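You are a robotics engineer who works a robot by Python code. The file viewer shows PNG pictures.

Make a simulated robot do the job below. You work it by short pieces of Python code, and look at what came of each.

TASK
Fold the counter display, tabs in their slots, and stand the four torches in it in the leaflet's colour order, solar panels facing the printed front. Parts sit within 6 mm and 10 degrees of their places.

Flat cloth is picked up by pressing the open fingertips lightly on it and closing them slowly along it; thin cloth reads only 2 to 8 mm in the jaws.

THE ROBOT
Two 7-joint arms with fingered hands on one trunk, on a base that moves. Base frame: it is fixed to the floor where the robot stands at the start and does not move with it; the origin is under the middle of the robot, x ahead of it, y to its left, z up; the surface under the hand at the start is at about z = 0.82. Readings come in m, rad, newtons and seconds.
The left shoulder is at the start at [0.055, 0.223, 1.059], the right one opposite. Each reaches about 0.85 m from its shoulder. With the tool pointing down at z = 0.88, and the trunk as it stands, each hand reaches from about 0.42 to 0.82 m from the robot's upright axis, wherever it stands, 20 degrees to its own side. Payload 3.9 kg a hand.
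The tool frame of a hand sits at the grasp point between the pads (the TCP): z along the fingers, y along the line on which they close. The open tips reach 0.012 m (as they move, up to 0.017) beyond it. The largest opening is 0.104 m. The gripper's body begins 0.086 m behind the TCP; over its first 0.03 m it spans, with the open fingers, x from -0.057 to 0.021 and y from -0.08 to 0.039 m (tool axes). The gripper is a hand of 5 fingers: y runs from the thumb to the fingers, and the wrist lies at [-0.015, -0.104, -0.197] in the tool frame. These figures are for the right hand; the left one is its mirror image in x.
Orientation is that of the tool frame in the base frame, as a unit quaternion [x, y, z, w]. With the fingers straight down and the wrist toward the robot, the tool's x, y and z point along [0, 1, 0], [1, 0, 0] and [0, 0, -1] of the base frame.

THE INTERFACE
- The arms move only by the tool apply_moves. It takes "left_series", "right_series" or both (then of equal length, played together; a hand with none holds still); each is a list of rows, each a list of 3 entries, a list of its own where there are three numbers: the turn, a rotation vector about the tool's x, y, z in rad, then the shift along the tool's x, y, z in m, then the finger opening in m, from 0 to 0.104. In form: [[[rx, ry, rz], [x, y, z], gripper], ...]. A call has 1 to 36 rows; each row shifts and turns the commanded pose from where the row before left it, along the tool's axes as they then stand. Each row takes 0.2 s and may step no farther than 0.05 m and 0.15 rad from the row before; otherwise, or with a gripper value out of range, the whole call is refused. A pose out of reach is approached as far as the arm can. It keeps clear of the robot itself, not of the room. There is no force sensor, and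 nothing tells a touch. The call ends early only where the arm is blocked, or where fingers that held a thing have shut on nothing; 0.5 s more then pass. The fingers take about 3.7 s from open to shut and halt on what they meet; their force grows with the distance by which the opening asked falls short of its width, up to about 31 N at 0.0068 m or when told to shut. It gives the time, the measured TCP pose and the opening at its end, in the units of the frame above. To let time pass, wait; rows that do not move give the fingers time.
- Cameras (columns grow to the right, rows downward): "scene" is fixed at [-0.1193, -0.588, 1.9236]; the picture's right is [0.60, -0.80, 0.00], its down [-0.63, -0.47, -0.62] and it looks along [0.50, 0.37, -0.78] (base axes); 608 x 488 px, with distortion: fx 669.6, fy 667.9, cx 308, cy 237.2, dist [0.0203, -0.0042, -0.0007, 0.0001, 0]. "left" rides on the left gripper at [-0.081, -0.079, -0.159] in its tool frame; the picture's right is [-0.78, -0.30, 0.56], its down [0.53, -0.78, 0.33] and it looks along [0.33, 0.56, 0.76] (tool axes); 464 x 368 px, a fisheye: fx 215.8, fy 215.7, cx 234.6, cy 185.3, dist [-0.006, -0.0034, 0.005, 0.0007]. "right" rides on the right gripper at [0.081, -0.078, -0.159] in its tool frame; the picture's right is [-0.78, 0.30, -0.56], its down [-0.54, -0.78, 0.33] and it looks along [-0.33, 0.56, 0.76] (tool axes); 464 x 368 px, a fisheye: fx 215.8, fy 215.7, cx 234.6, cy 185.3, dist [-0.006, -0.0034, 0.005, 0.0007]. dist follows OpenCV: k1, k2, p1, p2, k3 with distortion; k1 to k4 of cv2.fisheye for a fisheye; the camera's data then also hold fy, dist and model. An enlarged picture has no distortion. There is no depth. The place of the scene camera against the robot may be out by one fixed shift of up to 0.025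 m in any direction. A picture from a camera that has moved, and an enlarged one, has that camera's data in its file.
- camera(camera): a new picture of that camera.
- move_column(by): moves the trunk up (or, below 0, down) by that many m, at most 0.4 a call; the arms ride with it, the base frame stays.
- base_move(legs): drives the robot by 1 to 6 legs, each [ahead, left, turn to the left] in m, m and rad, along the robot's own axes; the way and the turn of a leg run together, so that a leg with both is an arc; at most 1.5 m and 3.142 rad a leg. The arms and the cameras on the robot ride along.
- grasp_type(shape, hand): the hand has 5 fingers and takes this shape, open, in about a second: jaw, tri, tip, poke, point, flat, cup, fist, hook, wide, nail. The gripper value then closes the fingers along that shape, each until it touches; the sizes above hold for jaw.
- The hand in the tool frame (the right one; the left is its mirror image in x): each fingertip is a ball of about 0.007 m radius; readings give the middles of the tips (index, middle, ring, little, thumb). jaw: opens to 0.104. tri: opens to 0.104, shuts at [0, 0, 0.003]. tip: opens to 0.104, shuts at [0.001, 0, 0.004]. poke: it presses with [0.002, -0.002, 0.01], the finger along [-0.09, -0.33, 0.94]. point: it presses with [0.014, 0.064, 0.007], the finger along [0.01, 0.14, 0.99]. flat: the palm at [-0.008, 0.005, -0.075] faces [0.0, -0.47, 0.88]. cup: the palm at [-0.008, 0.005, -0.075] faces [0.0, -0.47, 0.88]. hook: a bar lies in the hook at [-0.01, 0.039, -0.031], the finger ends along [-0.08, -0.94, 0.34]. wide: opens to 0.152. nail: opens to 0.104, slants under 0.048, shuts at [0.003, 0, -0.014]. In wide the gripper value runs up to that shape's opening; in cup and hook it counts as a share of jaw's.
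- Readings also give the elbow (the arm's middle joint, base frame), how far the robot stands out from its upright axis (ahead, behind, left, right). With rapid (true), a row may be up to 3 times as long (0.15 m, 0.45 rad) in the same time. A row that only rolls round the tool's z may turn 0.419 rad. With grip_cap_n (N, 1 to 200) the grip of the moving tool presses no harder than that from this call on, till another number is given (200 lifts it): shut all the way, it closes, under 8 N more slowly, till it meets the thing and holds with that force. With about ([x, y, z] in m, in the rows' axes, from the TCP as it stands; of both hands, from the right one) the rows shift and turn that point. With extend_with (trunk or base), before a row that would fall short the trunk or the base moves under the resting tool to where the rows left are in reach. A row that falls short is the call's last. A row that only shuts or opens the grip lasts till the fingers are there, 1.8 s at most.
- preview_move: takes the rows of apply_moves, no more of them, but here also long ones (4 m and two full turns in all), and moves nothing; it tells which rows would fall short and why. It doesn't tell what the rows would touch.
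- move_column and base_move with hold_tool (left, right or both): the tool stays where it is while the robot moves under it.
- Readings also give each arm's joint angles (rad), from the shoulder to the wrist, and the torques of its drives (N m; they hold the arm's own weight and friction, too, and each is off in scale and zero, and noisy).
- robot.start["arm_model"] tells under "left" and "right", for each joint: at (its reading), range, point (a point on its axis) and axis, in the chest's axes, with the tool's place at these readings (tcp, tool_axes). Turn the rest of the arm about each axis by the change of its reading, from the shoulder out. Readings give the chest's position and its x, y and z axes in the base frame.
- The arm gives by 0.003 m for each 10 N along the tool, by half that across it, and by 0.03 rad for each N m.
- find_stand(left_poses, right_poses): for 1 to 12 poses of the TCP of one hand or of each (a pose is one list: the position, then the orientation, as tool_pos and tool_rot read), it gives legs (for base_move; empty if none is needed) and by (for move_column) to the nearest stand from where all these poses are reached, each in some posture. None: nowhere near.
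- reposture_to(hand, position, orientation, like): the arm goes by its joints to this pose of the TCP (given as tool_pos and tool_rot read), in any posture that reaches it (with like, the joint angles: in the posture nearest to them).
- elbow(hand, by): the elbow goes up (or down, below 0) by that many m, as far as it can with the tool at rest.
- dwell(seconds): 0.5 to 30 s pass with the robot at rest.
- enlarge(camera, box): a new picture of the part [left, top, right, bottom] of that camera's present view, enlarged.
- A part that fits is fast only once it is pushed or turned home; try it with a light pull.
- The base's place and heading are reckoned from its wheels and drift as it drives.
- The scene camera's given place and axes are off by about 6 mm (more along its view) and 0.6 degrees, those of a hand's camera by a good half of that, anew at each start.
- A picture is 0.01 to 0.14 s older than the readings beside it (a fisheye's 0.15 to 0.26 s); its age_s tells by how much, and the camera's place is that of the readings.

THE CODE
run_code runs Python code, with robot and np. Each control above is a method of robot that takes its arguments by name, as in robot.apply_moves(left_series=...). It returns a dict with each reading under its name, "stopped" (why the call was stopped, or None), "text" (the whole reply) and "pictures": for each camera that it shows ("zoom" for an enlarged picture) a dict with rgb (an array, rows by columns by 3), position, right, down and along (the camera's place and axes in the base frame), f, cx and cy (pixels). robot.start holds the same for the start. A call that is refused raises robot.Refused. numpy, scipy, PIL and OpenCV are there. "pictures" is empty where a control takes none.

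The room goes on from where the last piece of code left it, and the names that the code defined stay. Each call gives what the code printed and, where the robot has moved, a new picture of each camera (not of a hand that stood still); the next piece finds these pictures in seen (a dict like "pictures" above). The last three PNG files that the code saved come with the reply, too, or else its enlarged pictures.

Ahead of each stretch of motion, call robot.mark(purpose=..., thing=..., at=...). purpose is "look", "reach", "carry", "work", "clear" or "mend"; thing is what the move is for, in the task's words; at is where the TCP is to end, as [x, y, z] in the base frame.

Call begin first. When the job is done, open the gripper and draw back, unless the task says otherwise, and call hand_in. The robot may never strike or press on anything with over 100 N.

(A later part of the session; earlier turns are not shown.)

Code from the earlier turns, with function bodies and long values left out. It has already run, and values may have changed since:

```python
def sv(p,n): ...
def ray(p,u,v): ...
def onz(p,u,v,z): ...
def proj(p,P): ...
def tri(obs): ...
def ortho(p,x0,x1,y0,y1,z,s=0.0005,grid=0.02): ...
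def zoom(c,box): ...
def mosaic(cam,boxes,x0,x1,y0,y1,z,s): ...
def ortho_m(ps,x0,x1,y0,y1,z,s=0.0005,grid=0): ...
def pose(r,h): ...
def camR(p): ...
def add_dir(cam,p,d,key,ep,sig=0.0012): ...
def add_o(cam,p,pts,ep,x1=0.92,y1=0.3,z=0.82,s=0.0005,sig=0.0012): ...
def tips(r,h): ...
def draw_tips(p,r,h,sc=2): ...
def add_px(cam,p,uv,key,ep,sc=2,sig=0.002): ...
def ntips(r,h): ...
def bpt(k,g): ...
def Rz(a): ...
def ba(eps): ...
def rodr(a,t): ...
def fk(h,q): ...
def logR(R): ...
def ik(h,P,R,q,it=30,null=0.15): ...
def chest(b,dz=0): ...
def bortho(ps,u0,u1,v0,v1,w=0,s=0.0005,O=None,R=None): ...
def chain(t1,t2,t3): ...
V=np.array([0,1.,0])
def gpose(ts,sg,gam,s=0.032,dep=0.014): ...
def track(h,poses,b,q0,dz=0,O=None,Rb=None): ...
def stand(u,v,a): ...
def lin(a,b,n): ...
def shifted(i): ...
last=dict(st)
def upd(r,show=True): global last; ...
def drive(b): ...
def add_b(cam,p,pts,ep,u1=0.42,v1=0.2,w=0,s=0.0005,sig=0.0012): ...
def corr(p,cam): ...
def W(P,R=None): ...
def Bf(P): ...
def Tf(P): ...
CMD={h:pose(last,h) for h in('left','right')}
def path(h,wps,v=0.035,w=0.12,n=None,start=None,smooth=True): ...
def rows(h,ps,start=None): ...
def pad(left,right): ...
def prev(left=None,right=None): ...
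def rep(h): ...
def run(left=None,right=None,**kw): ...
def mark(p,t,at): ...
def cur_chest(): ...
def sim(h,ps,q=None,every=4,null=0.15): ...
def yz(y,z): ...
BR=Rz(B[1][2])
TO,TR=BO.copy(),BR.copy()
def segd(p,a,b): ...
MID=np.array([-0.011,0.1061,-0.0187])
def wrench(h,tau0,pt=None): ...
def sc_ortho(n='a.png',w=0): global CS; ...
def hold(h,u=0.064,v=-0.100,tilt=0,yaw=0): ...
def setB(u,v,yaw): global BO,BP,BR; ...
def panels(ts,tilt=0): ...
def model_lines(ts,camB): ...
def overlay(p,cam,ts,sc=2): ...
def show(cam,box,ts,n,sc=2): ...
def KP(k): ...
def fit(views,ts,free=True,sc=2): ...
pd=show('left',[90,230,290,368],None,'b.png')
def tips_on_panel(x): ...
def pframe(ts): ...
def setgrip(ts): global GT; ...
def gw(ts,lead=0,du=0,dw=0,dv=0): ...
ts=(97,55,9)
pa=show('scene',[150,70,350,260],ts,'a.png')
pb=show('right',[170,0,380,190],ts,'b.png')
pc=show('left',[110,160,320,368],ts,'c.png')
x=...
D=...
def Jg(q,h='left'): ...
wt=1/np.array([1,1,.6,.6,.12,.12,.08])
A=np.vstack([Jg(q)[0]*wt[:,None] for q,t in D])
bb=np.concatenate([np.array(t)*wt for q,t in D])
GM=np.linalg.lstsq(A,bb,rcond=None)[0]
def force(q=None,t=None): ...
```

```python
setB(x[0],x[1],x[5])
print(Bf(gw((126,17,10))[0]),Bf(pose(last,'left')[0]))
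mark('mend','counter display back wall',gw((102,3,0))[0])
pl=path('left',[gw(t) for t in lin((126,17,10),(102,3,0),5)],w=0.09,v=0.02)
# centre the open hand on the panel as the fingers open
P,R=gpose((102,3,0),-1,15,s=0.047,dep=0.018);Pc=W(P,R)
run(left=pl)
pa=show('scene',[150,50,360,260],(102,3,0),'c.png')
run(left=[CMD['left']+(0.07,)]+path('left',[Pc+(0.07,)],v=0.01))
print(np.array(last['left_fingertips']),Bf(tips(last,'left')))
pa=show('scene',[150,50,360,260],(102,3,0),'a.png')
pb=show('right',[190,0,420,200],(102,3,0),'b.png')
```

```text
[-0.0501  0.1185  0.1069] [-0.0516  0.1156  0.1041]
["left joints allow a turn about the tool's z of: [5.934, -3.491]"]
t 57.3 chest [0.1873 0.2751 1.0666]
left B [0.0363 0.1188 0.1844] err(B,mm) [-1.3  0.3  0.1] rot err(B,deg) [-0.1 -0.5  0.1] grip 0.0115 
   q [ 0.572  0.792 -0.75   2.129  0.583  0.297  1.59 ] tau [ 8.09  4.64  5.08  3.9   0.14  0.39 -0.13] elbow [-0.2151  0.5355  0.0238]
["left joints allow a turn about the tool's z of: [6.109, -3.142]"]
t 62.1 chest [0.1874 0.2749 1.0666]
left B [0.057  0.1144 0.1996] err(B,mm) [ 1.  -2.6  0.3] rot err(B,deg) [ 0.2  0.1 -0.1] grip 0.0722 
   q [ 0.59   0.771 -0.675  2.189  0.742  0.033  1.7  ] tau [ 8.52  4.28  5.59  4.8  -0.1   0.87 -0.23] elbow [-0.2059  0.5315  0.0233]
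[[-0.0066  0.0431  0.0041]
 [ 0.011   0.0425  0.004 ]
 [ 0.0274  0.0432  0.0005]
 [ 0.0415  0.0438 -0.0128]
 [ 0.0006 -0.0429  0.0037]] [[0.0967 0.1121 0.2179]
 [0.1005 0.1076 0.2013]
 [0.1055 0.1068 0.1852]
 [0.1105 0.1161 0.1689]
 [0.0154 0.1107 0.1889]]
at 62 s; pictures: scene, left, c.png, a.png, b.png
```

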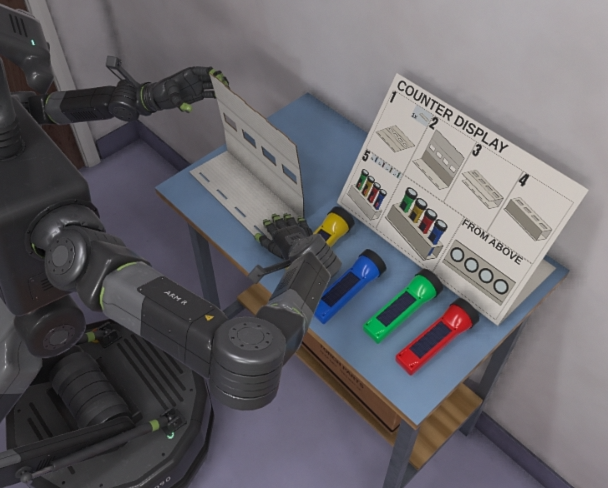

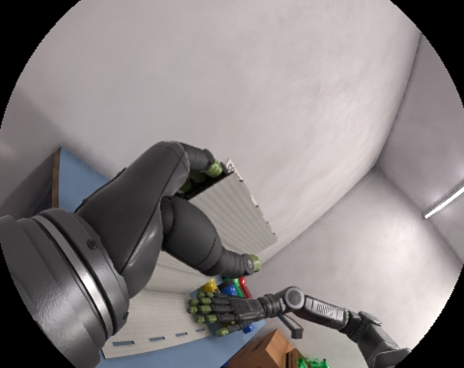

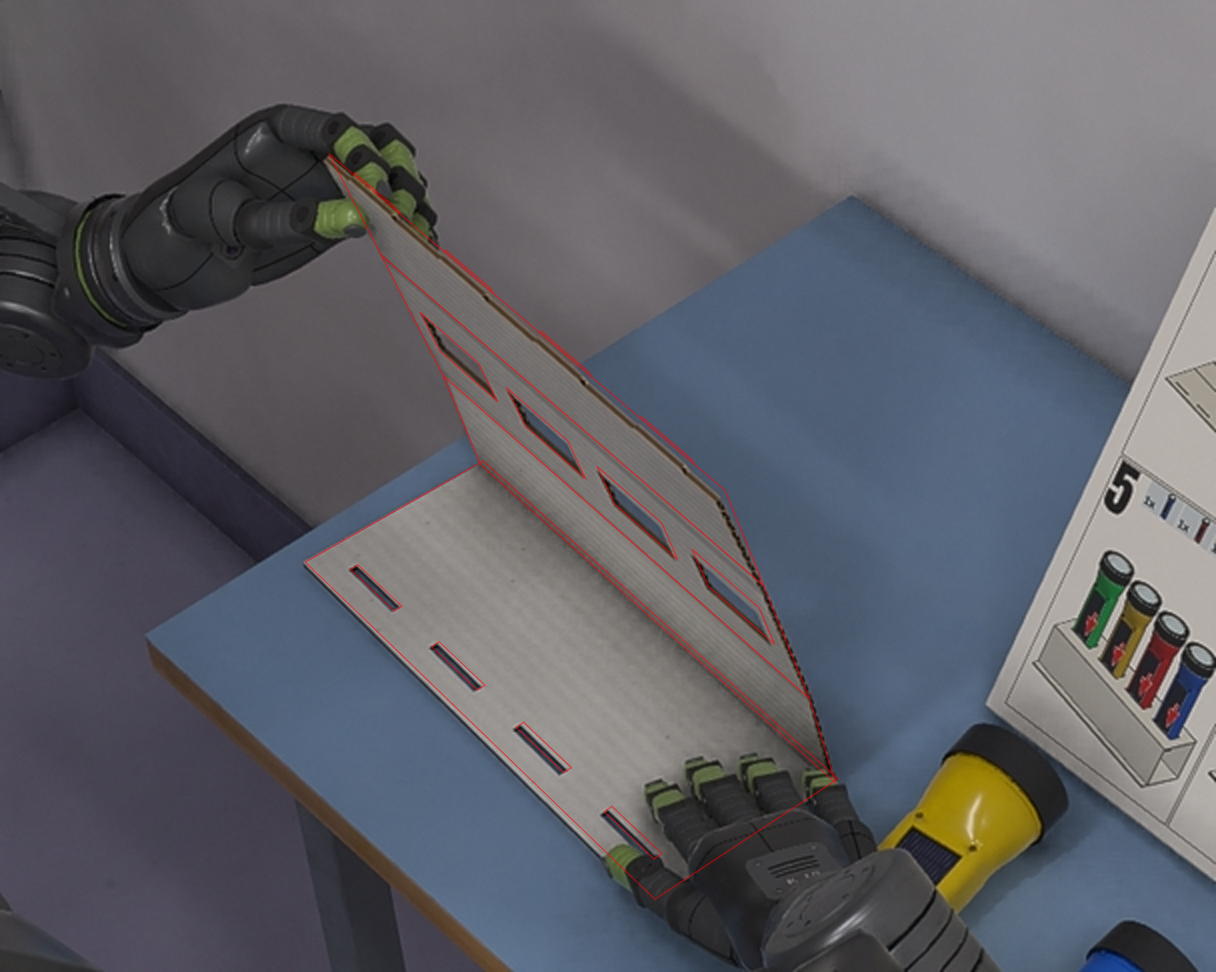

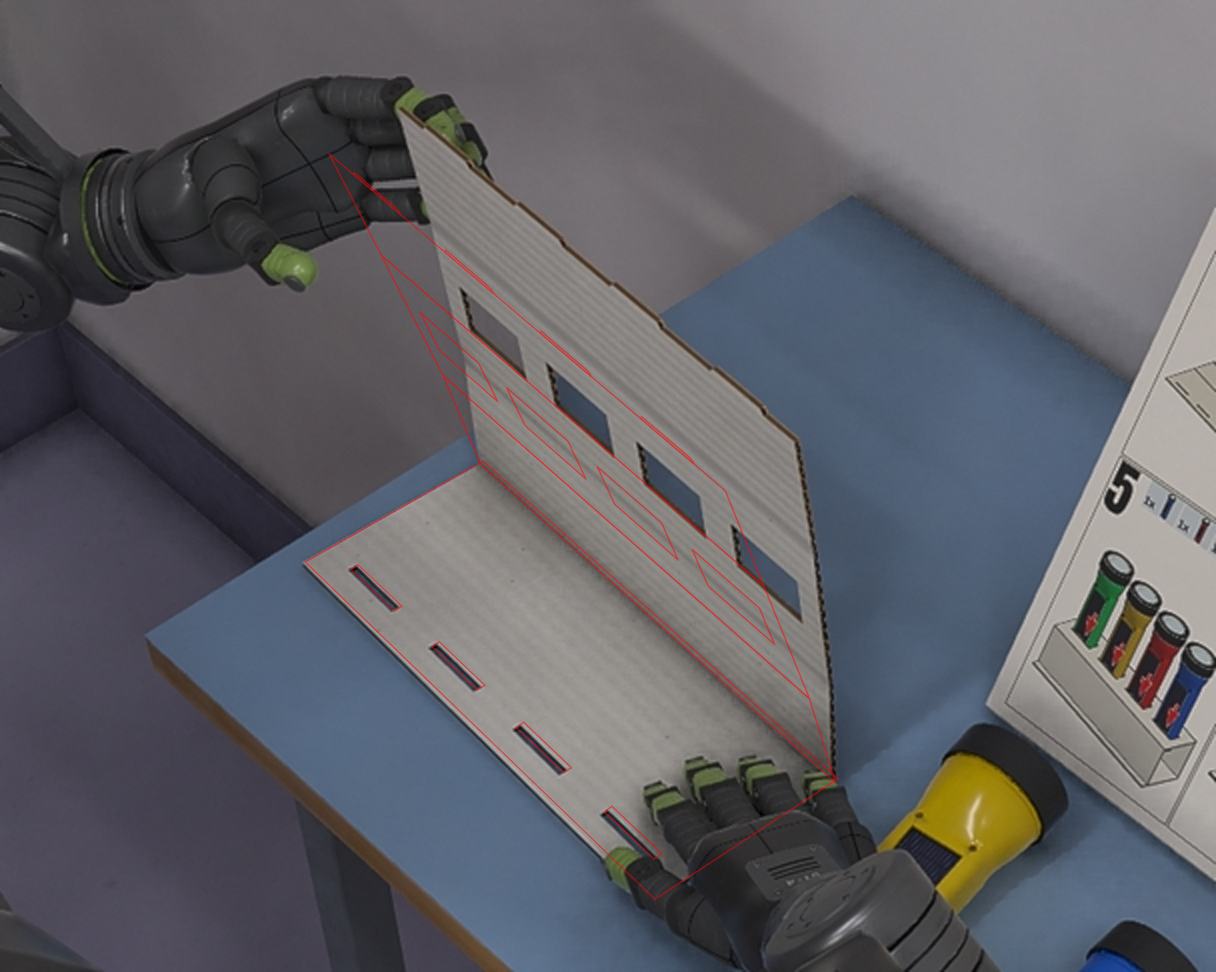

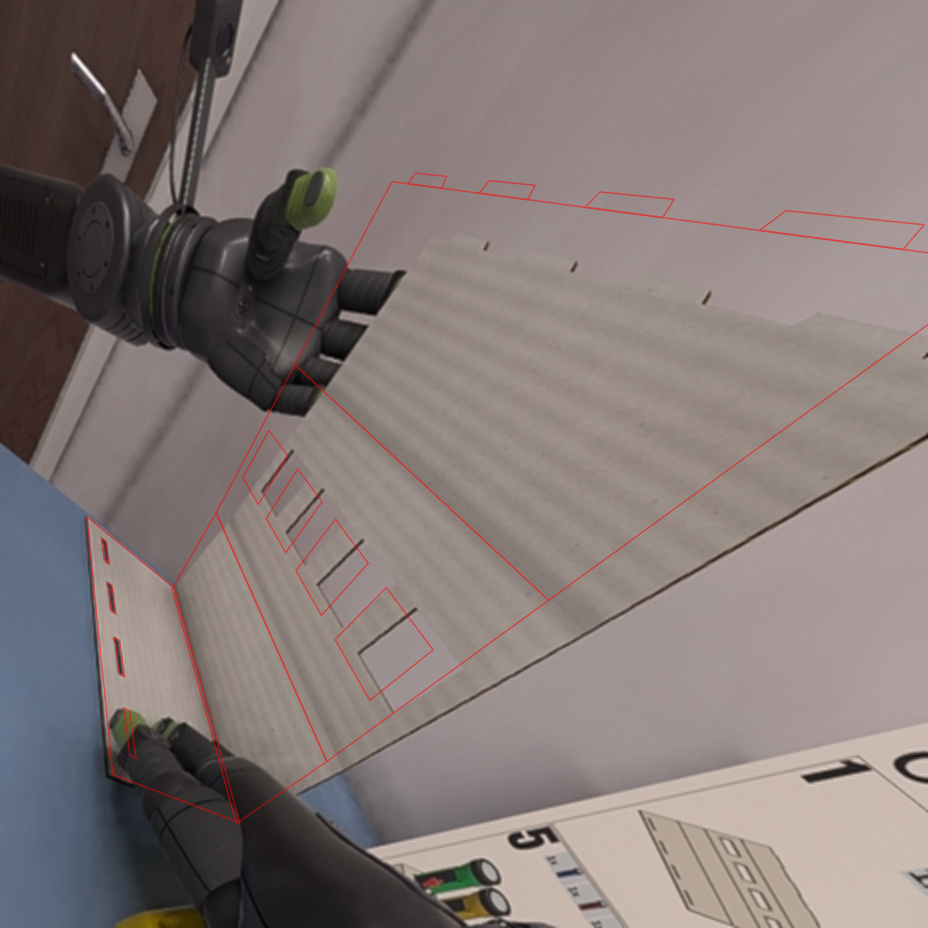

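```python
x=fit([(pa,'scene',{'NL':(305,565),'s3':(374,588),'s2':(455,667),'s1':(541,750),'FL':(397,109),'FR':(797,443),'h3':(492,333),'h0':(765,574),'1L':(478,464),'2L':(465,357)}),
 (pb,'right',{'NL':(87,516),'NR':(109,776),'s1':(119,657),'s2':(111,598),'1L':(173,586),'h3':(283,492),'h0':(407,660),'FL':(427,240)})],(90,4,1),free=False)
tips_on_panel(x)
pc=show('left',[180,130,270,220],None,'c.png')
```

```text
uvw [ 0.0102  0.0053 -0.    ] roll,pitch,yaw [-0.    0.01 -3.2 ] angles [89.   7.5  1.2] rms 1.34
s,depth,n (mm)
 [[ 59.3  21.8  -9. ]
 [ 42.3  26.2 -10.5]
 [ 25.8  27.  -13.3]
 [  9.   17.7 -16. ]
 [ 41.6  23.4  75.4]
 [ 46.6  19.6  32.8]]
at 62 s; pictures: c.png
```

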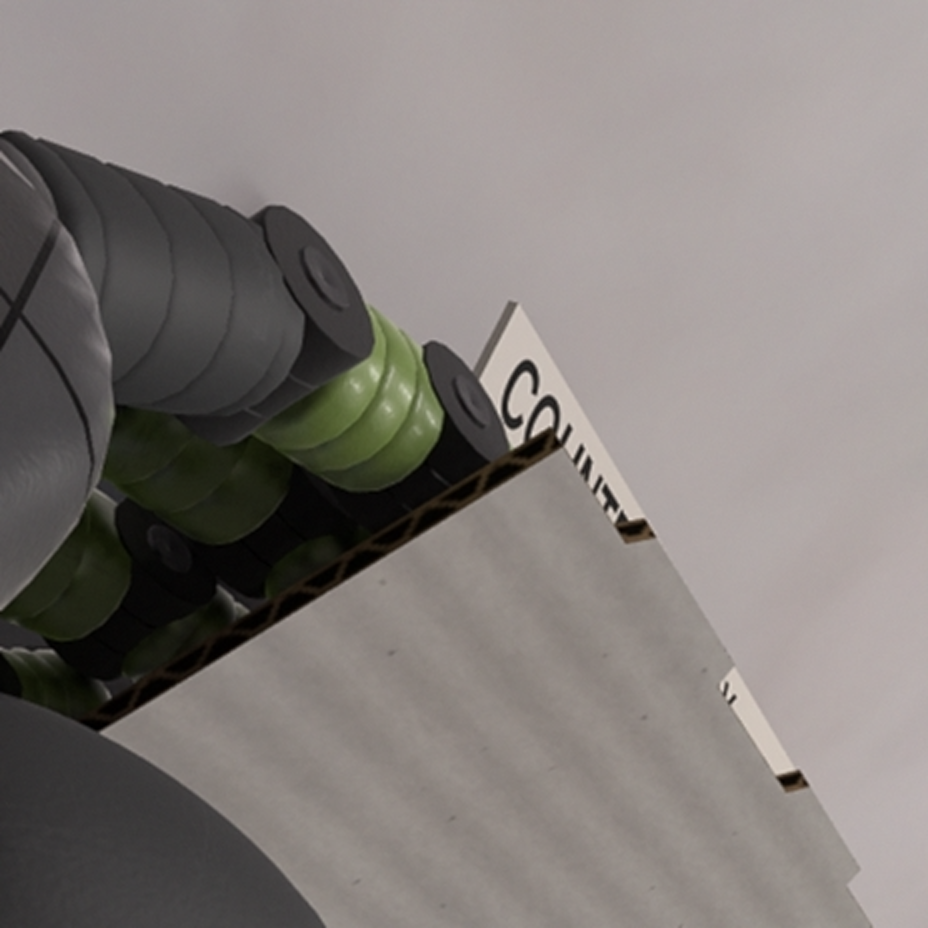

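```python
setB(x[0],x[1],x[5]);ts0=x[6:].copy()
mark('work','counter display top panel',W([0.05,0.117,0.13]))
run(left=[CMD['left']+(0.0,)]*16)
print(np.array(last['left_fingertips']),Bf(tips(last,'left')))
pa=show('scene',[150,50,360,260],ts0,'a.png')
pc=show('left',[110,160,320,368],ts0,'c.png')
```

```text
["left joints allow a turn about the tool's z of: [6.109, -3.142]"]
t 68.0 chest [0.1875 0.2749 1.0666]
left B [0.0583 0.1152 0.1995] err(B,mm) [ 1.3 -2.9  0.2] rot err(B,deg) [ 0.1 -0.1  0.2] grip 0.0029 
   q [ 0.586  0.768 -0.672  2.189  0.738  0.031  1.696] tau [ 9.35  5.15  5.65  4.49  0.07  1.14 -0.12] elbow [-0.2079  0.5314  0.0197]
[[-0.0056  0.0084  0.0045]
 [ 0.01    0.0112 -0.0005]
 [ 0.0277  0.0087  0.    ]
 [ 0.0426  0.0111 -0.0129]
 [-0.0014 -0.0035  0.0027]] [[0.0648 0.1123 0.208 ]
 [0.0717 0.1132 0.193 ]
 [0.0737 0.1082 0.1759]
 [0.0806 0.1168 0.1594]
 [0.0545 0.1129 0.2006]]
at 68 s; pictures: scene, left, a.png, c.png
```

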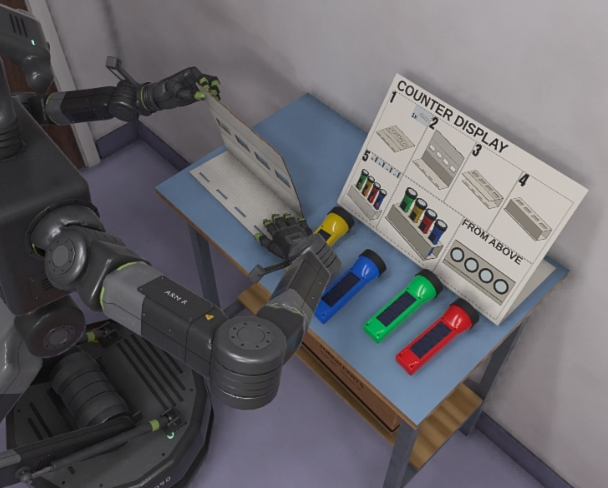

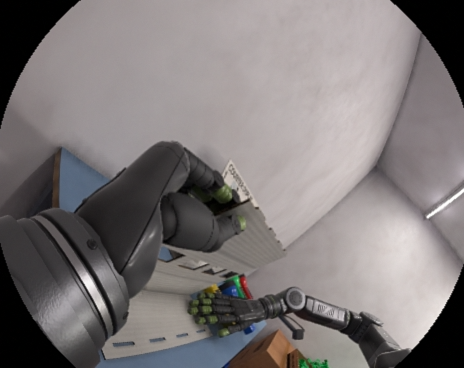

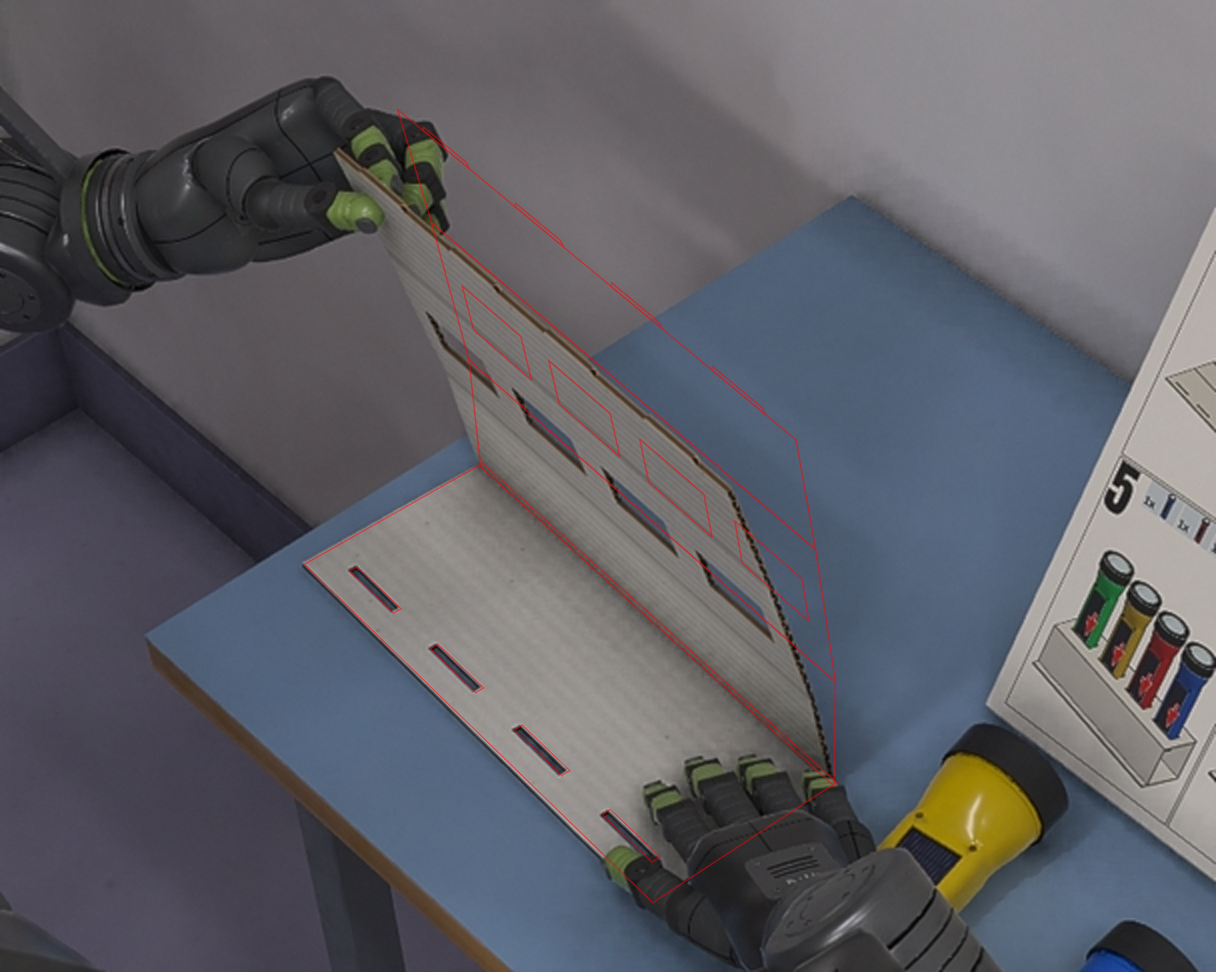

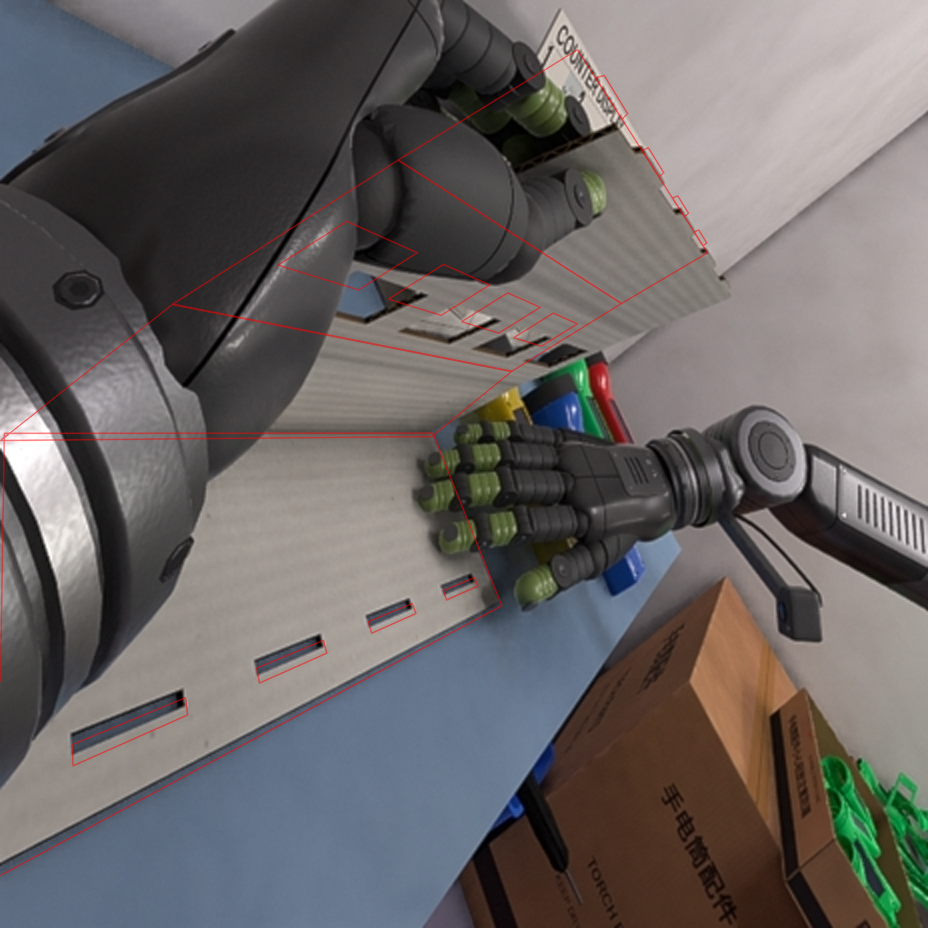

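```python
x=fit([(pa,'scene',{'NL':(305,565),'s3':(374,588),'s2':(455,667),'s1':(541,750),'FL':(334,153),'FR':(729,494),'h3':(461,353),'h0':(735,596),'1L':(478,464)}),
 (pc,'left',{'FL':(619,131),'FR':(731,295),'s3':(128,722),'s2':(289,655),'s1':(390,612),'NR':(497,603),'1R':(432,431)})],(98,7,1),free=False)
tips_on_panel(x);setB(x[0],x[1],x[5]);ts0=x[6:].copy()
def holdB(h,u=0.003,v=0.05,psi=23,tilt=13,roll=4):
    a=np.radians(psi);R=yz([np.cos(a),np.sin(a),0],[0,0,-1])@rodr([1,0,0],-np.radians(tilt))@rodr([0,1,0],np.radians(roll))
    return W(np.array([u,v,0.007+h])-R@MID,R)
FT=np.array([[0.0123,0.0961,-0.0238],[-0.011,0.1061,-0.0187],[-0.0331,0.0978,-0.0242],[-0.0538,0.0726,-0.0328],[0.0401,0.0566,-0.047],[0.081,-0.078,-0.159],[-0.015,-0.104,-0.197]])
P,R=holdB(0);print(Bf(P+FT@R.T))
up=(CMD['right'][0]+[0,0,0.03]+BR@[-0.006,0,0],CMD['right'][1])
pr=path('right',[up+(None,0.015),holdB(0.018),holdB(-0.02)+(None,0.01)])
prev(right=pr);sim('right',pr)
```

```text
uvw [ 0.0113  0.0061 -0.    ] roll,pitch,yaw [ 0.    0.   -2.96] angles [ 96.2  15.3 -11.5] rms 0.92
s,depth,n (mm)
 [[ 55.6  23.7  -8.5]
 [ 39.5  22.9 -12.8]
 [ 22.4  27.9 -11.8]
 [  4.9  19.3 -15.7]
 [ 50.   23.1   2.9]
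 [ 48.3  20.9  -0.7]]
[[-0.0163  0.0667  0.0113]
 [ 0.003   0.05    0.007 ]
 [ 0.0035  0.0258  0.009 ]
 [-0.0123 -0.0039  0.0103]
 [-0.0671  0.0735  0.0268]
 [-0.2245  0.0425  0.1082]
 [-0.2158 -0.0607  0.1328]]
preview 14 right hand would fall short: row 7, 8, 9, 10 (row 7: joint 4 at its end (1 is at the shoulder); short by 0.034 m and 0.122 rad; the last pose is in reach with the trunk moved by 0.1 m; with extend_with the robot looks for a place from which the rows are in reach)
right fingertips at the last pose, as now bent (base frame): [[0.524, 0.17, 0.817], [0.539, 0.15, 0.813], [0.533, 0.127, 0.813], [0.515, 0.1, 0.818], [0.476, 0.189, 0.831]]
0 [-0.75  1.84  0.5   2.    2.29 -0.63 -1.12] 0.0 elbow [-0.27 -0.42  0.28] wrist [-0.02 -0.3   0.15]
4 [-0.46  1.96  0.17  2.37  1.38 -0.22  0.09] 0.0 elbow [-0.26 -0.41  0.33] wrist [-0.09 -0.22  0.17]
5 [-0.69  1.89  0.41  2.48  0.72 -0.41  0.81] 0.0092 elbow [-0.26 -0.42  0.3 ] wrist [-0.11 -0.19  0.16]
6 [-0.87  1.97  0.54  2.48  0.34 -0.62  1.29] 0.0774 elbow [-0.23 -0.41  0.29] wrist [-0.11 -0.17  0.15]
7 [-0.96  2.14  0.59  2.48  0.12 -0.9   1.67] 0.1364 elbow [-0.17 -0.39  0.31] wrist [-0.11 -0.14  0.14]
8 [-1.1   2.38  0.7   2.48  0.09 -1.25  1.94] 0.169 elbow [-0.11 -0.34  0.3 ] wrist [-0.11 -0.09  0.13]
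9 [-1.12  2.54  0.74  2.48  0.12 -1.45  2.11] 0.1883 elbow [-0.07 -0.3   0.31] wrist [-0.12 -0.06  0.13]
10 [-1.12  2.54  0.71  2.48  0.08 -1.46  2.13] 0.1931 elbow [-0.07 -0.3   0.3 ] wrist [-0.12 -0.06  0.13]
11 [-1.12  2.54  0.68  2.48  0.04 -1.47  2.15] 0.1983 elbow [-0.07 -0.3   0.3 ] wrist [-0.12 -0.06  0.12]
12 [-1.12  2.54  0.65  2.48  0.   -1.48  2.17] 0.2039 elbow [-0.07 -0.3   0.3 ] wrist [-0.12 -0.07  0.12]
13 [-1.12  2.54  0.64  2.48 -0.02 -1.49  2.17] 0.2066 elbow [-0.07 -0.3   0.3 ] wrist [-0.12 -0.07  0.11]
at 68 s; pictures: scene
```

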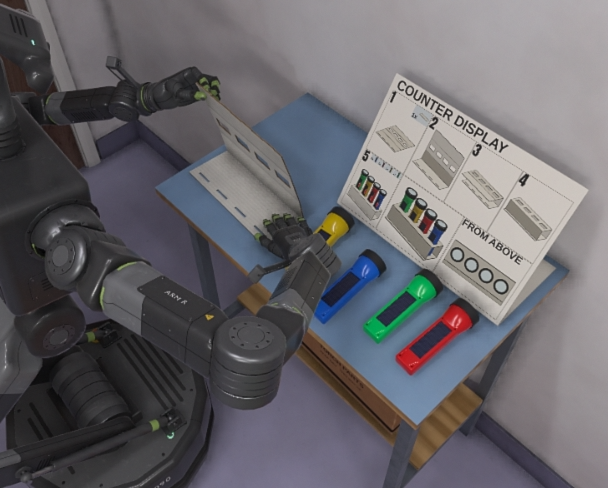

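```python
ts0=np.array([97.5,7.0,0.5]);tips_on_panel(np.r_[x[:6],ts0])
setgrip(ts0)
LP=[gw(t) for t in [ts0]+lin(ts0,(92,88,6),8)]+[gw((92,88-10*i,6+25*i),lead=min(70,35*i)) for i in np.arange(0.5,4.1,0.5)]+[gw((92,60,100),lead=70),gw((90,90,95),lead=50),gw((90,90,90))]
def tchest(s_,dz=0):
    p=TO+TR@[s_[0],s_[1],0];return chest((p[0],p[1],np.arctan2(TR[1,0],TR[0,0])+np.radians(s_[2])),dz)
def trk(h,ps,s_,q,dz=0):
    cp,cr=tchest(s_,dz);es=[];ms=[];qs=[]
    for i,a in enumerate(ps):
        q,e,mg,pts=ik(h,cr.T@(a[0]-cp),cr.T@a[1],q,it=25 if i==0 else 10);es.append(e);ms.append(mg);qs.append(q)
    return max(es),min(ms),np.array(qs)
xb,yb,hb=last['robot x, y, heading'];print(Tf([xb,yb,0]),np.degrees(hb-np.arctan2(TR[1,0],TR[0,0])))
out=[]
for u in(-0.44,-0.48,-0.52,-0.56):
  for v in (0.0,0.06,0.12,0.18):
    for a in(-4,-14,-24,-34):
        l=trk('left',LP,(u,v,a),np.array(last['left_joint angles']));r_=trk('right',[CMD['right']]+pr,(u,v,a),np.array(last['right_joint angles']))
        if l[0]<0.002 and r_[0]<0.004: print((u,v,a),'L',round(l[1],2),'q4min',l[2][:,3].min().round(2),'R',round(r_[1],2),r_[2][-1].round(1))
```

```text
s,depth,n (mm)
 [[53.8 23.7 -4. ]
 [37.5 22.9 -6.8]
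 [20.5 27.9 -4.3]
 [ 2.8 19.3 -6.7]
 [49.3 23.1  7.9]
 [47.2 20.9  4.5]]
[-0.3652  0.1191 -0.8227] -4.0857155203637685
at 68 s; pictures: none, as the robot has not moved
```

```python
ts0=np.array([99.3,6.0,0.0]);tips_on_panel(np.r_[x[:6],ts0]);setgrip(ts0)
qR=np.array(last['right_joint angles'])
for s_ in [(-0.365,0.119,-4),(-0.44,0.12,-4),(-0.48,0.12,-4),(-0.44,0.12,-24),(-0.48,0.12,-24),(-0.48,0.2,-24),(-0.52,0.12,-24),(-0.42,0.0,-4),(-0.44,0.0,-24),(-0.4,-0.1,-4)]:
    l=trk('left',LP,s_,np.array(last['left_joint angles']));print(s_,'L',round(l[0],3),round(l[1],2),l[2][:,3].min().round(2))
    for psi_,v_ in((23,0.05),(45,0.05),(65,0.05)):
        ps=path('right',[up,holdB(0.018,psi=psi_,v=v_),holdB(-0.02,psi=psi_,v=v_)])
        a=trk('right',[CMD['right']]+ps,s_,qR);b_=trk('right',ps[-1:],s_,np.array([0.0,0.8,0,2,0.5,-0.5,0.]))
        print('     ',psi_,'high',round(a[0],3),a[2][-1].round(1),'low',round(b_[0],3),round(b_[1],2),b_[2][-1].round(1))
for psi_ in(45,65):prev(right=path('right',[up,holdB(0.018,psi=psi_),holdB(-0.02,psi=psi_)]))
```

```text
s,depth,n (mm)
 [[ 53.5  23.7  -7.7]
 [ 37.1  22.9 -10.4]
 [ 20.2  27.9  -7.8]
 [  2.5  19.3 -10.1]
 [ 49.   23.1   4.2]
 [ 47.   20.9   0.8]]
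(-0.365, 0.119, -4) L 0.0 0.31 1.58
      23 high 0.217 [-1.1  2.5  0.6  2.5 -0.  -1.5  2.2] low 0.115 0.03 [-0.1  0.4 -0.6  2.5 -0.1 -1.4  0.4]
      45 high 0.095 [-1.1  2.2  0.6  2.5 -0.1 -0.7  1.7] low 0.058 0.03 [ 0.2  0.9 -0.5  2.5  0.6 -1.1  0.3]
      65 high 0.0 [-0.8  2.4  0.2  2.4  2.   0.3 -0.5] low 0.0 0.15 [ 0.4  1.1 -0.6  2.4  1.3 -0.9 -0.2]
(-0.44, 0.12, -4) L 0.0 0.39 1.19
      23 high 0.193 [-1.1  2.5  0.7  2.5  2.8  1.3 -1. ] low 0.009 0.03 [ 0.3  0.4 -0.6  2.5  0.1 -1.4  0.5]
      45 high 0.016 [-0.9  2.5  0.4  2.4  2.7  0.6 -0.8] low 0.0 0.15 [ 0.4  0.8 -0.6  2.4  0.8 -1.1  0.2]
      65 high 0.0 [-1.1  2.2  0.8  2.1  1.9 -0.1 -0.5] low 0.0 0.4 [ 0.7  0.9 -0.7  2.1  1.4 -1.  -0.4]
(-0.48, 0.12, -4) L 0.0 0.27 0.92
      23 high 0.144 [-1.1  2.5  0.7  2.4  2.8  1.1 -1. ] low 0.0 0.13 [ 0.4  0.4 -0.6  2.4  0.2 -1.4  0.5]
      45 high 0.025 [-0.9  2.5  0.4  2.2  2.7  0.5 -0.7] low 0.0 0.28 [ 0.6  0.8 -0.6  2.2  0.9 -1.1  0.2]
      65 high 0.035 [-1.1  2.2  0.9  2.   2.2 -0.2 -0.8] low 0.0 0.54 [ 0.8  0.9 -0.7  2.   1.4 -1.  -0.4]
(-0.44, 0.12, -24) L 0.0 0.32 1.57
      23 high 0.246 [-1.1  2.5  0.9  2.4  2.8  1.1 -1.2] low 0.0 0.25 [ 0.6  0.3 -0.9  2.3  0.3 -1.4  0.4]
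      45 high 0.123 [-1.1  2.5  0.7  2.1  2.8  0.4 -1. ] low 0.0 0.41 [ 0.8  0.5 -0.9  2.1  0.9 -1.1  0.1]
      65 high 0.107 [-1.1  2.5  1.   1.8  2.4 -0.3 -0.9] low 0.0 0.7 [ 1.   0.5 -1.   1.8  1.4 -1.1 -0.5]
(-0.48, 0.12, -24) L 0.0 0.4 1.37
      23 high 0.24 [-1.1  2.5  0.9  2.3  2.8  1.  -1.2] low 0.0 0.39 [ 0.7  0.2 -0.9  2.1  0.3 -1.3  0.4]
      45 high 0.151 [-1.1  2.5  0.7  2.   2.8  0.3 -0.9] low 0.0 0.56 [ 0.9  0.4 -1.   2.   0.9 -1.1  0. ]
      65 high 0.146 [-1.1  2.5  1.   1.7  2.5 -0.4 -1. ] low 0.0 0.8 [ 1.   0.4 -1.   1.6  1.4 -1.1 -0.6]
(-0.48, 0.2, -24) L 0.0 0.49 1.34
      23 high 0.128 [-1.   2.5  0.6  2.2  2.8  0.7 -0.9] low 0.0 0.37 [ 0.7  0.4 -0.8  2.1  0.6 -1.2  0.3]
      45 high 0.128 [-1.1  2.5  0.7  1.9  2.   0.1 -0.2] low 0.0 0.6 [ 0.9  0.6 -0.9  1.9  1.2 -1.  -0.2]
      65 high 0.128 [-1.1  2.5  1.   1.6  2.8 -0.5 -1.3] low 0.0 0.83 [ 1.   0.5 -0.9  1.6  1.6 -1.2 -0.8]
(-0.52, 0.12, -24) L 0.0 0.3 1.15
      23 high 0.246 [-1.1  2.5  0.8  2.2  2.8  0.9 -1.2] low 0.0 0.53 [ 0.7  0.2 -1.   2.   0.4 -1.3  0.4]
      45 high 0.185 [-1.1  2.5  0.7  1.9  2.7  0.2 -0.7] low 0.0 0.72 [ 0.9  0.3 -1.   1.8  1.  -1.1 -0.1]
      65 high 0.187 [-1.1  2.5  1.1  1.6  2.6 -0.4 -1.1] low 0.0 0.71 [ 1.1  0.3 -1.   1.5  1.5 -1.1 -0.7]
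(-0.42, 0.0, -4) L 0.0 0.19 1.28
      23 high 0.706 [-1.1  2.5  1.8  2.5  2.8  2.  -2. ] low 0.0 0.16 [ 0.2  0.  -0.9  2.4 -0.3 -1.6  0.4]
      45 high 0.149 [-1.1  2.5  0.7  2.4  2.8  0.9 -1.1] low 0.0 0.16 [ 0.5  0.4 -0.9  2.4  0.4 -1.3  0.4]
      65 high 0.077 [-1.   2.5  0.6  2.2  2.7  0.3 -0.9] low 0.0 0.33 [ 0.7  0.6 -0.9  2.2  1.  -1.1  0. ]
(-0.44, 0.0, -24) L 0.0 0.18 1.5
      23 high 0.793 [-1.1  2.5  1.8  2.5  2.8  2.  -2.1] low 0.0 0.32 [ 0.5 -0.1 -1.1  2.1 -0.  -1.5  0.4]
      45 high 0.249 [-1.1  2.5  1.1  2.2  0.3 -0.7  1.6] low 0.0 0.47 [ 0.8  0.2 -1.1  2.   0.6 -1.2  0.3]
      65 high 0.216 [-1.1  2.5  1.   2.   1.1 -0.2  0.5] low 0.0 0.63 [ 1.   0.2 -1.1  1.8  1.1 -1.1 -0.2]
(-0.4, -0.1, -4) L 0.021 0.03 1.24
      23 high 0.799 [-1.1  2.5  1.9  2.5  2.8  2.  -2.6] low 0.0 0.18 [ 0.2 -0.2 -1.1  2.1 -0.5 -1.5  0.5]
      45 high 0.517 [-1.1  2.5  1.2  2.5  2.8  1.6 -1.5] low 0.0 0.29 [ 0.5  0.1 -1.   2.2  0.1 -1.5  0.4]
      65 high 0.188 [-1.1  2.5  0.7  2.2  2.8  0.6 -1.1] low 0.0 0.39 [ 0.8  0.3 -1.   2.1  0.7 -1.2  0.2]
preview 9 right hand would fall short: row 6, 7 (row 6: joint 4 at its end (1 is at the shoulder); short by 0.012 m and 0.035 rad; the last pose is in reach with the trunk moved by 0.05 m; with extend_with the robot looks for a place from which the rows are in reach)
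right fingertips at the last pose, as now bent (base frame): [[0.517, 0.163, 0.817], [0.539, 0.15, 0.813], [0.543, 0.126, 0.813], [0.535, 0.095, 0.819], [0.466, 0.163, 0.831]]
preview 8 every row is in reach
right fingertips at the last pose, as now bent (base frame): [[0.514, 0.155, 0.817], [0.539, 0.15, 0.813], [0.551, 0.129, 0.813], [0.555, 0.097, 0.819], [0.467, 0.137, 0.832]]
at 68 s; pictures: scene
```

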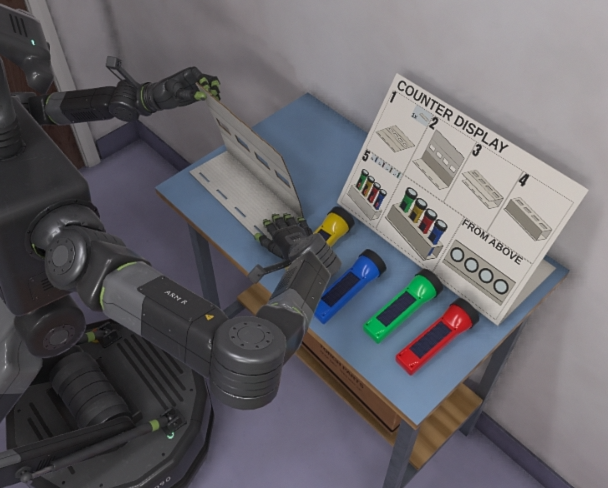

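```python
SN=(-0.47,0.11,-16)
l=trk('left',LP,SN,np.array(last['left_joint angles']));print(l[0],l[1])
cp,cr=cur_chest()
up=(CMD['right'][0]+[0,0,0.03]+BR@[-0.008,0,0],CMD['right'][1]);up2=(CMD['right'][0]+[0,0,0.10]+BR@[-0.06,0,0],CMD['right'][1])
prU=path('right',[up+(None,0.015),up2]);qa=sim('right',prU)
cp2,cr2=tchest(SN);PB=holdB(0.07,u=-0.03,v=0.02)
for seed in ([0.5,0.4,-0.7,2.2,0.3,-1.3,0.4],[0.5,0.8,-0.7,2.2,0.4,-1.,0.4]):
    qb,e,mg,pts=ik('right',cr2.T@(PB[0]-cp2),cr2.T@PB[1],seed,null=0.0);print(qb,e,mg,'high err',ik('right',cr2.T@(PB[0]-cp2),cr2.T@PB[1],qa)[1])
    for s in np.linspace(0,1,7):
        p,r_,pts,_=fk('right',qa+(qb-qa)*s);print('tcp',Tf(cr2@p+cp2).round(3),'tip',Tf(cr2@(p+r_@MID)+cp2).round(3),'wrist',Tf(cr2@pts[5]+cp2).round(2),'elb',Tf(cr2@pts[3]+cp2).round(2))
```

```text
2.267209110824023e-11 0.37356258861857916
0 [-0.75  1.84  0.5   2.    2.28 -0.63 -1.12] 0.0 elbow [-0.27 -0.42  0.28] wrist [-0.02 -0.3   0.15]
4 [-0.06  1.44  0.27  2.2   1.97 -1.12 -0.72] 0.0 elbow [-0.34 -0.43  0.2 ] wrist [-0.07 -0.3   0.24]
5 [-0.02  1.36  0.33  2.23  1.94 -1.23 -0.67] 0.0 elbow [-0.34 -0.43  0.17] wrist [-0.08 -0.3   0.25]
[ 0.6728  0.2631 -0.6987  2.4818  0.4306 -1.7498  0.5015] 9.486133805555917e-17 0.03145062310516522 high err 0.022752607098857295
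tcp [-0.217 -0.251  0.057] tip [-0.148 -0.173  0.085] wrist [-0.27 -0.36  0.24] elb [-0.56 -0.43  0.17]
tcp [-0.218 -0.238  0.01 ] tip [-0.138 -0.168  0.032] wrist [-0.27 -0.34  0.2 ] elb [-0.55 -0.42  0.11]
tcp [-0.206 -0.207 -0.023] tip [-0.119 -0.145 -0.006] wrist [-0.26 -0.3   0.17] elb [-0.53 -0.39  0.06]
tcp [-0.185 -0.164 -0.039] tip [-0.092 -0.11  -0.023] wrist [-0.24 -0.25  0.16] elb [-0.49 -0.36  0.01]
tcp [-0.158 -0.111 -0.034] tip [-0.061 -0.067 -0.015] wrist [-0.23 -0.19  0.16] elb [-0.44 -0.33 -0.02]
tcp [-0.132 -0.054 -0.009] tip [-0.033 -0.019  0.019] wrist [-0.23 -0.13  0.18] elb [-0.39 -0.28 -0.03]
tcp [-0.115  0.005  0.036] tip [-0.018  0.028  0.077] wrist [-0.24 -0.07  0.2 ] elb [-0.33 -0.24 -0.03]
[ 0.7847  0.3769 -0.8051  2.4818  0.4914 -1.6756  0.6521] 2.735104048498125e-16 0.03144063370805883 high err 0.022752607098857295
tcp [-0.217 -0.251  0.057] tip [-0.148 -0.173  0.085] wrist [-0.27 -0.36  0.24] elb [-0.56 -0.43  0.17]
tcp [-0.217 -0.237  0.014] tip [-0.136 -0.167  0.035] wrist [-0.27 -0.34  0.21] elb [-0.55 -0.42  0.12]
tcp [-0.204 -0.206 -0.017] tip [-0.115 -0.146 -0.001] wrist [-0.26 -0.3   0.18] elb [-0.52 -0.4   0.07]
tcp [-0.182 -0.163 -0.031] tip [-0.088 -0.111 -0.016] wrist [-0.24 -0.25  0.17] elb [-0.48 -0.38  0.03]
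tcp [-0.156 -0.111 -0.026] tip [-0.058 -0.069 -0.008] wrist [-0.23 -0.19  0.17] elb [-0.43 -0.35  0.  ]
tcp [-0.131 -0.054 -0.003] tip [-0.032 -0.022  0.024] wrist [-0.23 -0.13  0.18] elb [-0.38 -0.31 -0.01]
tcp [-0.115  0.005  0.036] tip [-0.018  0.028  0.077] wrist [-0.24 -0.07  0.2 ] elb [-0.32 -0.28 -0.01]
at 68 s; pictures: none, as the robot has not moved
```

```python
mark('reach','counter display front margin',holdB(0)[0])
ts1=np.array([93,7.5,0.5])
run(right=prU,left=path('left',[gw(ts1)],n=3))
pa=show('scene',[150,50,360,260],ts1,'a.png')
```

```text
["left joints allow a turn about the tool's z of: [6.283, -3.142]", "right joints allow a turn about the tool's z of: [0.698, -2.967]"]
t 69.7 chest [0.1878 0.2747 1.0665]
left B [0.0749 0.1144 0.2022] err(B,mm) [-1.3  0.3 -0.7] rot err(B,deg) [-0.2 -0.2 -0.2] grip 0.0032 
   q [ 0.63   0.744 -0.665  2.159  0.778 -0.038  1.731] tau [ 8.64  4.1   5.4   4.14 -0.1   0.66 -0.26] elbow [-0.1965  0.5245  0.024 ]
right B [-0.0528 -0.1882  0.0617] err(B,mm) [-4.5  1.   1.6] rot err(B,deg) [ 0.   0.2 -0. ] grip 0.0 
   q [-0.3    1.438  0.572  2.25   1.995 -1.145 -0.688] tau [ 3.91 10.7   6.07 -0.27  0.52  0.78  0.06] elbow [-0.3379 -0.4575  0.2027]
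at 70 s; pictures: scene, right, left, a.png
```

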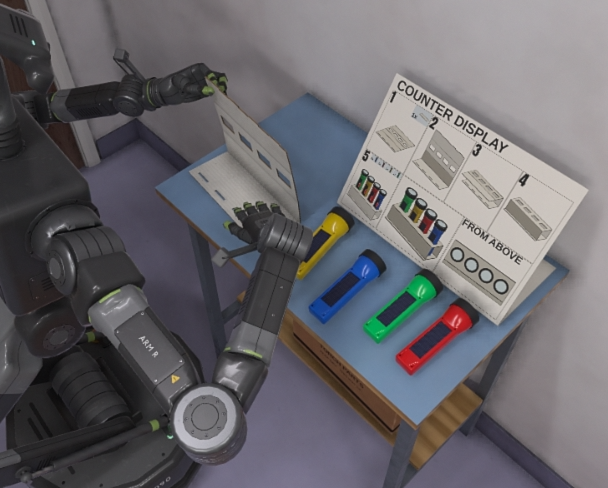

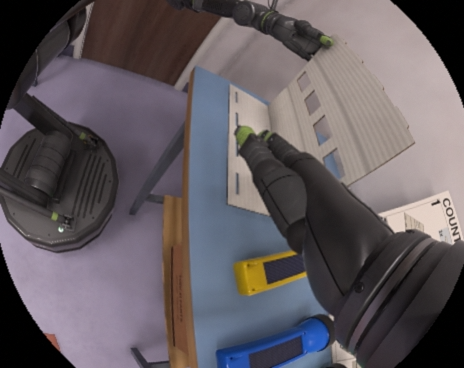

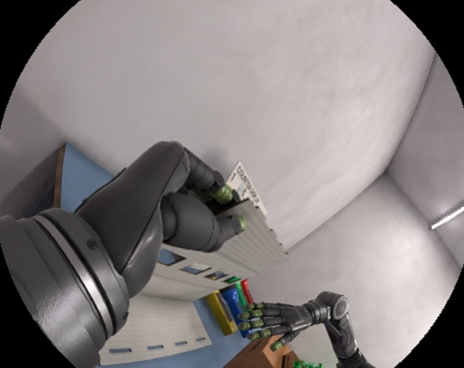

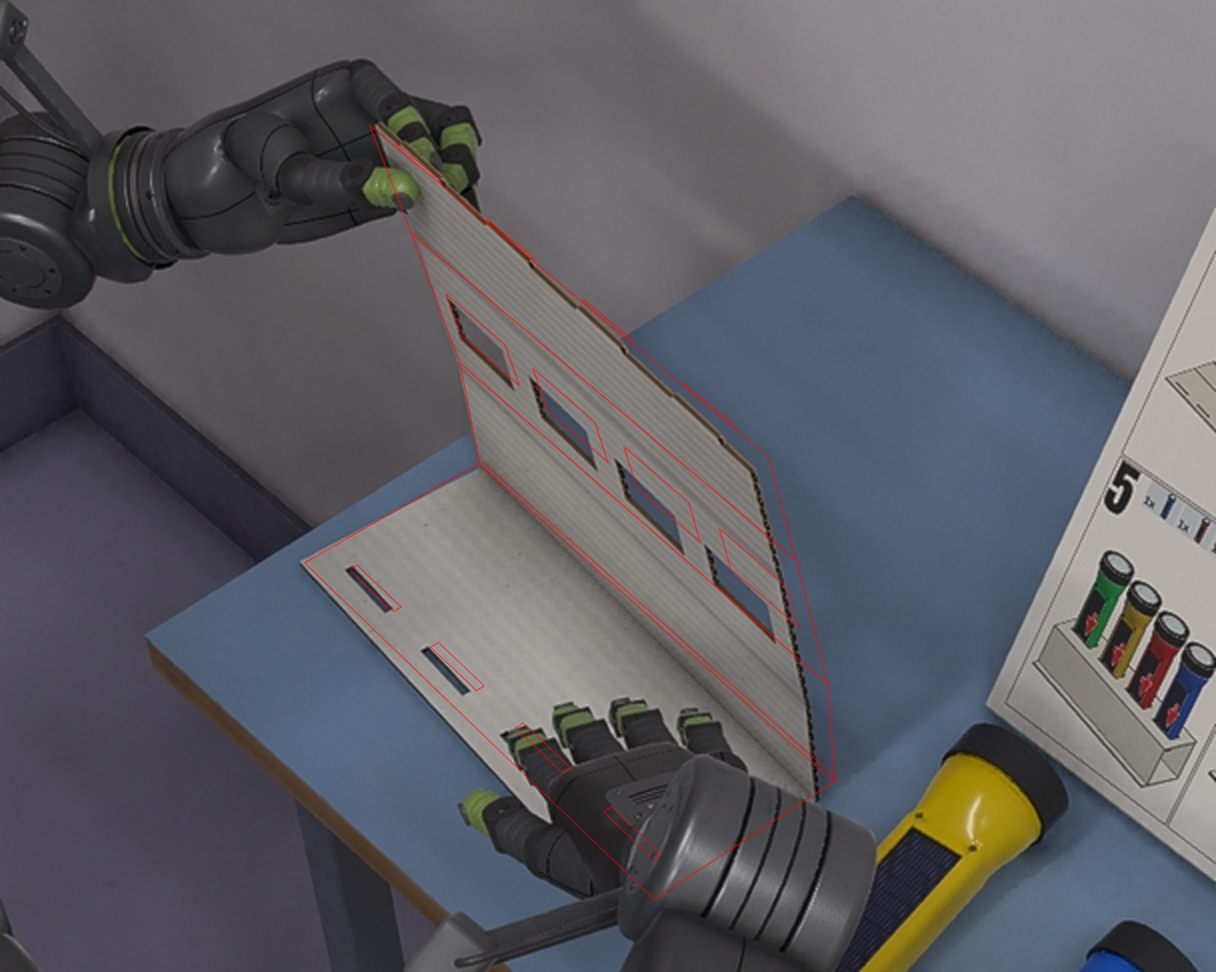

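```python
def tstand(s_):
    p=TO+TR@[s_[0],s_[1],0];return (p[0],p[1],np.arctan2(TR[1,0],TR[0,0])+np.radians(s_[2]))
def drive(b,**kw):
    x,y,h=last['robot x, y, heading'];d=Rz(-h)[:2,:2]@(np.array(b[:2])-[x,y]);t=b[2]-h
    M=np.array([[np.sin(t),-(1-np.cos(t))],[1-np.cos(t),np.sin(t)]])/t if abs(t)>1e-4 else np.eye(2)
    a=np.linalg.solve(M,d);return upd(robot.base_move(legs=[[float(a[0]),float(a[1]),float(t)]],**kw))
drive(tstand(SN),hold_tool='left');rep('left')
CMD={h:pose(last,h) for h in CMD}
setB(0.005,0.012,-6)
pa=show('scene',[150,50,360,260],ts1,'a.png')
pc=show('left',[90,160,310,368],ts1,'c.png')
pb=show('right',[230,60,420,240],ts1,'b.png')
pr=path('right',[holdB(0.03,u=-0.01),holdB(-0.02)+(None,0.01)]);prev(right=pr);sim('right',pr)
```

```text
t: 72.5
left_tool_pos: [0.6261, 0.1971, 1.0253]
left_tool_rot: [-0.519, -0.318, 0.585, -0.536]
left_grip_width: 0.0011
left_shape: jaw
left_fingertips: [[-0.0056, 0.0065, 0.0047], [0.01, 0.0112, -0.0005], [0.0285, 0.0082, -0.0011], [0.0426, 0.0111, -0.0129], [-0.0014, -0.0035, 0.0027]]
left_joint angles: [0.716, 1.016, -0.681, 1.939, 0.864, 0.208, 1.848]
left_joint torques: [8.86, 7.33, 6.36, 2.85, -0.02, 0.33, -0.31]
left_elbow: [0.4327, 0.6578, 0.9125]
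right_tool_pos: [0.2522, -0.105, 0.8836]
right_tool_rot: [0.383, 0.923, 0.041, 0.016]
right_grip_width: 0.0
right_shape: flat
right_fingertips: [[0.012, 0.0958, -0.0251], [-0.0118, 0.1065, -0.0191], [-0.0334, 0.0967, -0.0242], [-0.0545, 0.0762, -0.0362], [0.0401, 0.0566, -0.047]]
right_joint angles: [-0.3, 1.443, 0.571, 2.246, 1.998, -1.14, -0.689]
right_joint torques: [4.54, 10.91, 6.22, 0.04, 0.5, 0.68, 0.09]
right_elbow: [-0.1205, -0.2289, 1.0259]
trunk travel left (down, up): [-0.183, 0.208]
robot x, y, heading: [0.0691, 0.2917, -0.451]
stands out: [0.594, 0.421, 0.574, 0.621]
chest position: [0.081, 0.2818, 1.0663]
chest axes: [[0.8883, -0.4323, -0.1549], [0.4376, 0.8992, 0.0004], [0.1391, -0.0681, 0.9879]]
left B [0.0751 0.1157 0.2026] err(B,mm) [-1.1  1.6 -0.3] rot err(B,deg) [-0.4  0.1 -0.3] grip 0.0011 
   q [ 0.716  1.016 -0.681  1.939  0.864  0.208  1.848] tau [ 8.86  7.33  6.36  2.85 -0.02  0.33 -0.31] elbow [-0.2175  0.5207  0.0898]
preview 16 every row is in reach
right fingertips at the last pose, as now bent (base frame): [[0.523, 0.175, 0.815], [0.537, 0.154, 0.81], [0.531, 0.131, 0.811], [0.511, 0.105, 0.816], [0.477, 0.196, 0.829]]
0 [-0.18  1.47  0.41  2.27  1.96 -1.06 -0.63] 0.0 elbow [-0.56 -0.44  0.21] wrist [-0.28 -0.34  0.24]
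4 [-0.66  2.11  0.57  2.48  0.91 -0.39  0.86] 0.0007 elbow [-0.42 -0.42  0.35] wrist [-0.26 -0.21  0.21]
5 [-0.85  2.21  0.75  2.48  0.63 -0.53  1.23] 0.009 elbow [-0.38 -0.41  0.34] wrist [-0.25 -0.17  0.2 ]
6 [-0.95  2.36  0.84  2.48  0.47 -0.68  1.52] 0.0057 elbow [-0.33 -0.39  0.34] wrist [-0.25 -0.14  0.19]
8 [-1.12  2.54  1.03  2.43  0.42 -0.99  1.76] 0.0452 elbow [-0.27 -0.36  0.31] wrist [-0.23 -0.09  0.18]
9 [-1.12  2.54  1.07  2.4   0.42 -1.13  1.87] 0.1185 elbow [-0.27 -0.36  0.31] wrist [-0.22 -0.08  0.19]
10 [-1.12  2.54  1.05  2.38  0.39 -1.13  1.89] 0.1326 elbow [-0.27 -0.36  0.31] wrist [-0.22 -0.09  0.19]
11 [-1.12  2.54  1.03  2.37  0.35 -1.13  1.91] 0.1405 elbow [-0.27 -0.36  0.31] wrist [-0.22 -0.09  0.18]
12 [-1.12  2.54  1.    2.36  0.32 -1.12  1.93] 0.1488 elbow [-0.27 -0.36  0.31] wrist [-0.21 -0.09  0.18]
13 [-1.12  2.54  0.98  2.34  0.29 -1.12  1.95] 0.1573 elbow [-0.27 -0.36  0.31] wrist [-0.21 -0.1   0.17]
14 [-1.12  2.54  0.96  2.33  0.26 -1.11  1.97] 0.1661 elbow [-0.27 -0.36  0.31] wrist [-0.21 -0.1   0.17]
15 [-1.12  2.54  0.95  2.33  0.24 -1.11  1.98] 0.1701 elbow [-0.27 -0.36  0.31] wrist [-0.21 -0.1   0.16]
at 73 s; pictures: scene, right, a.png, c.png, b.png
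```

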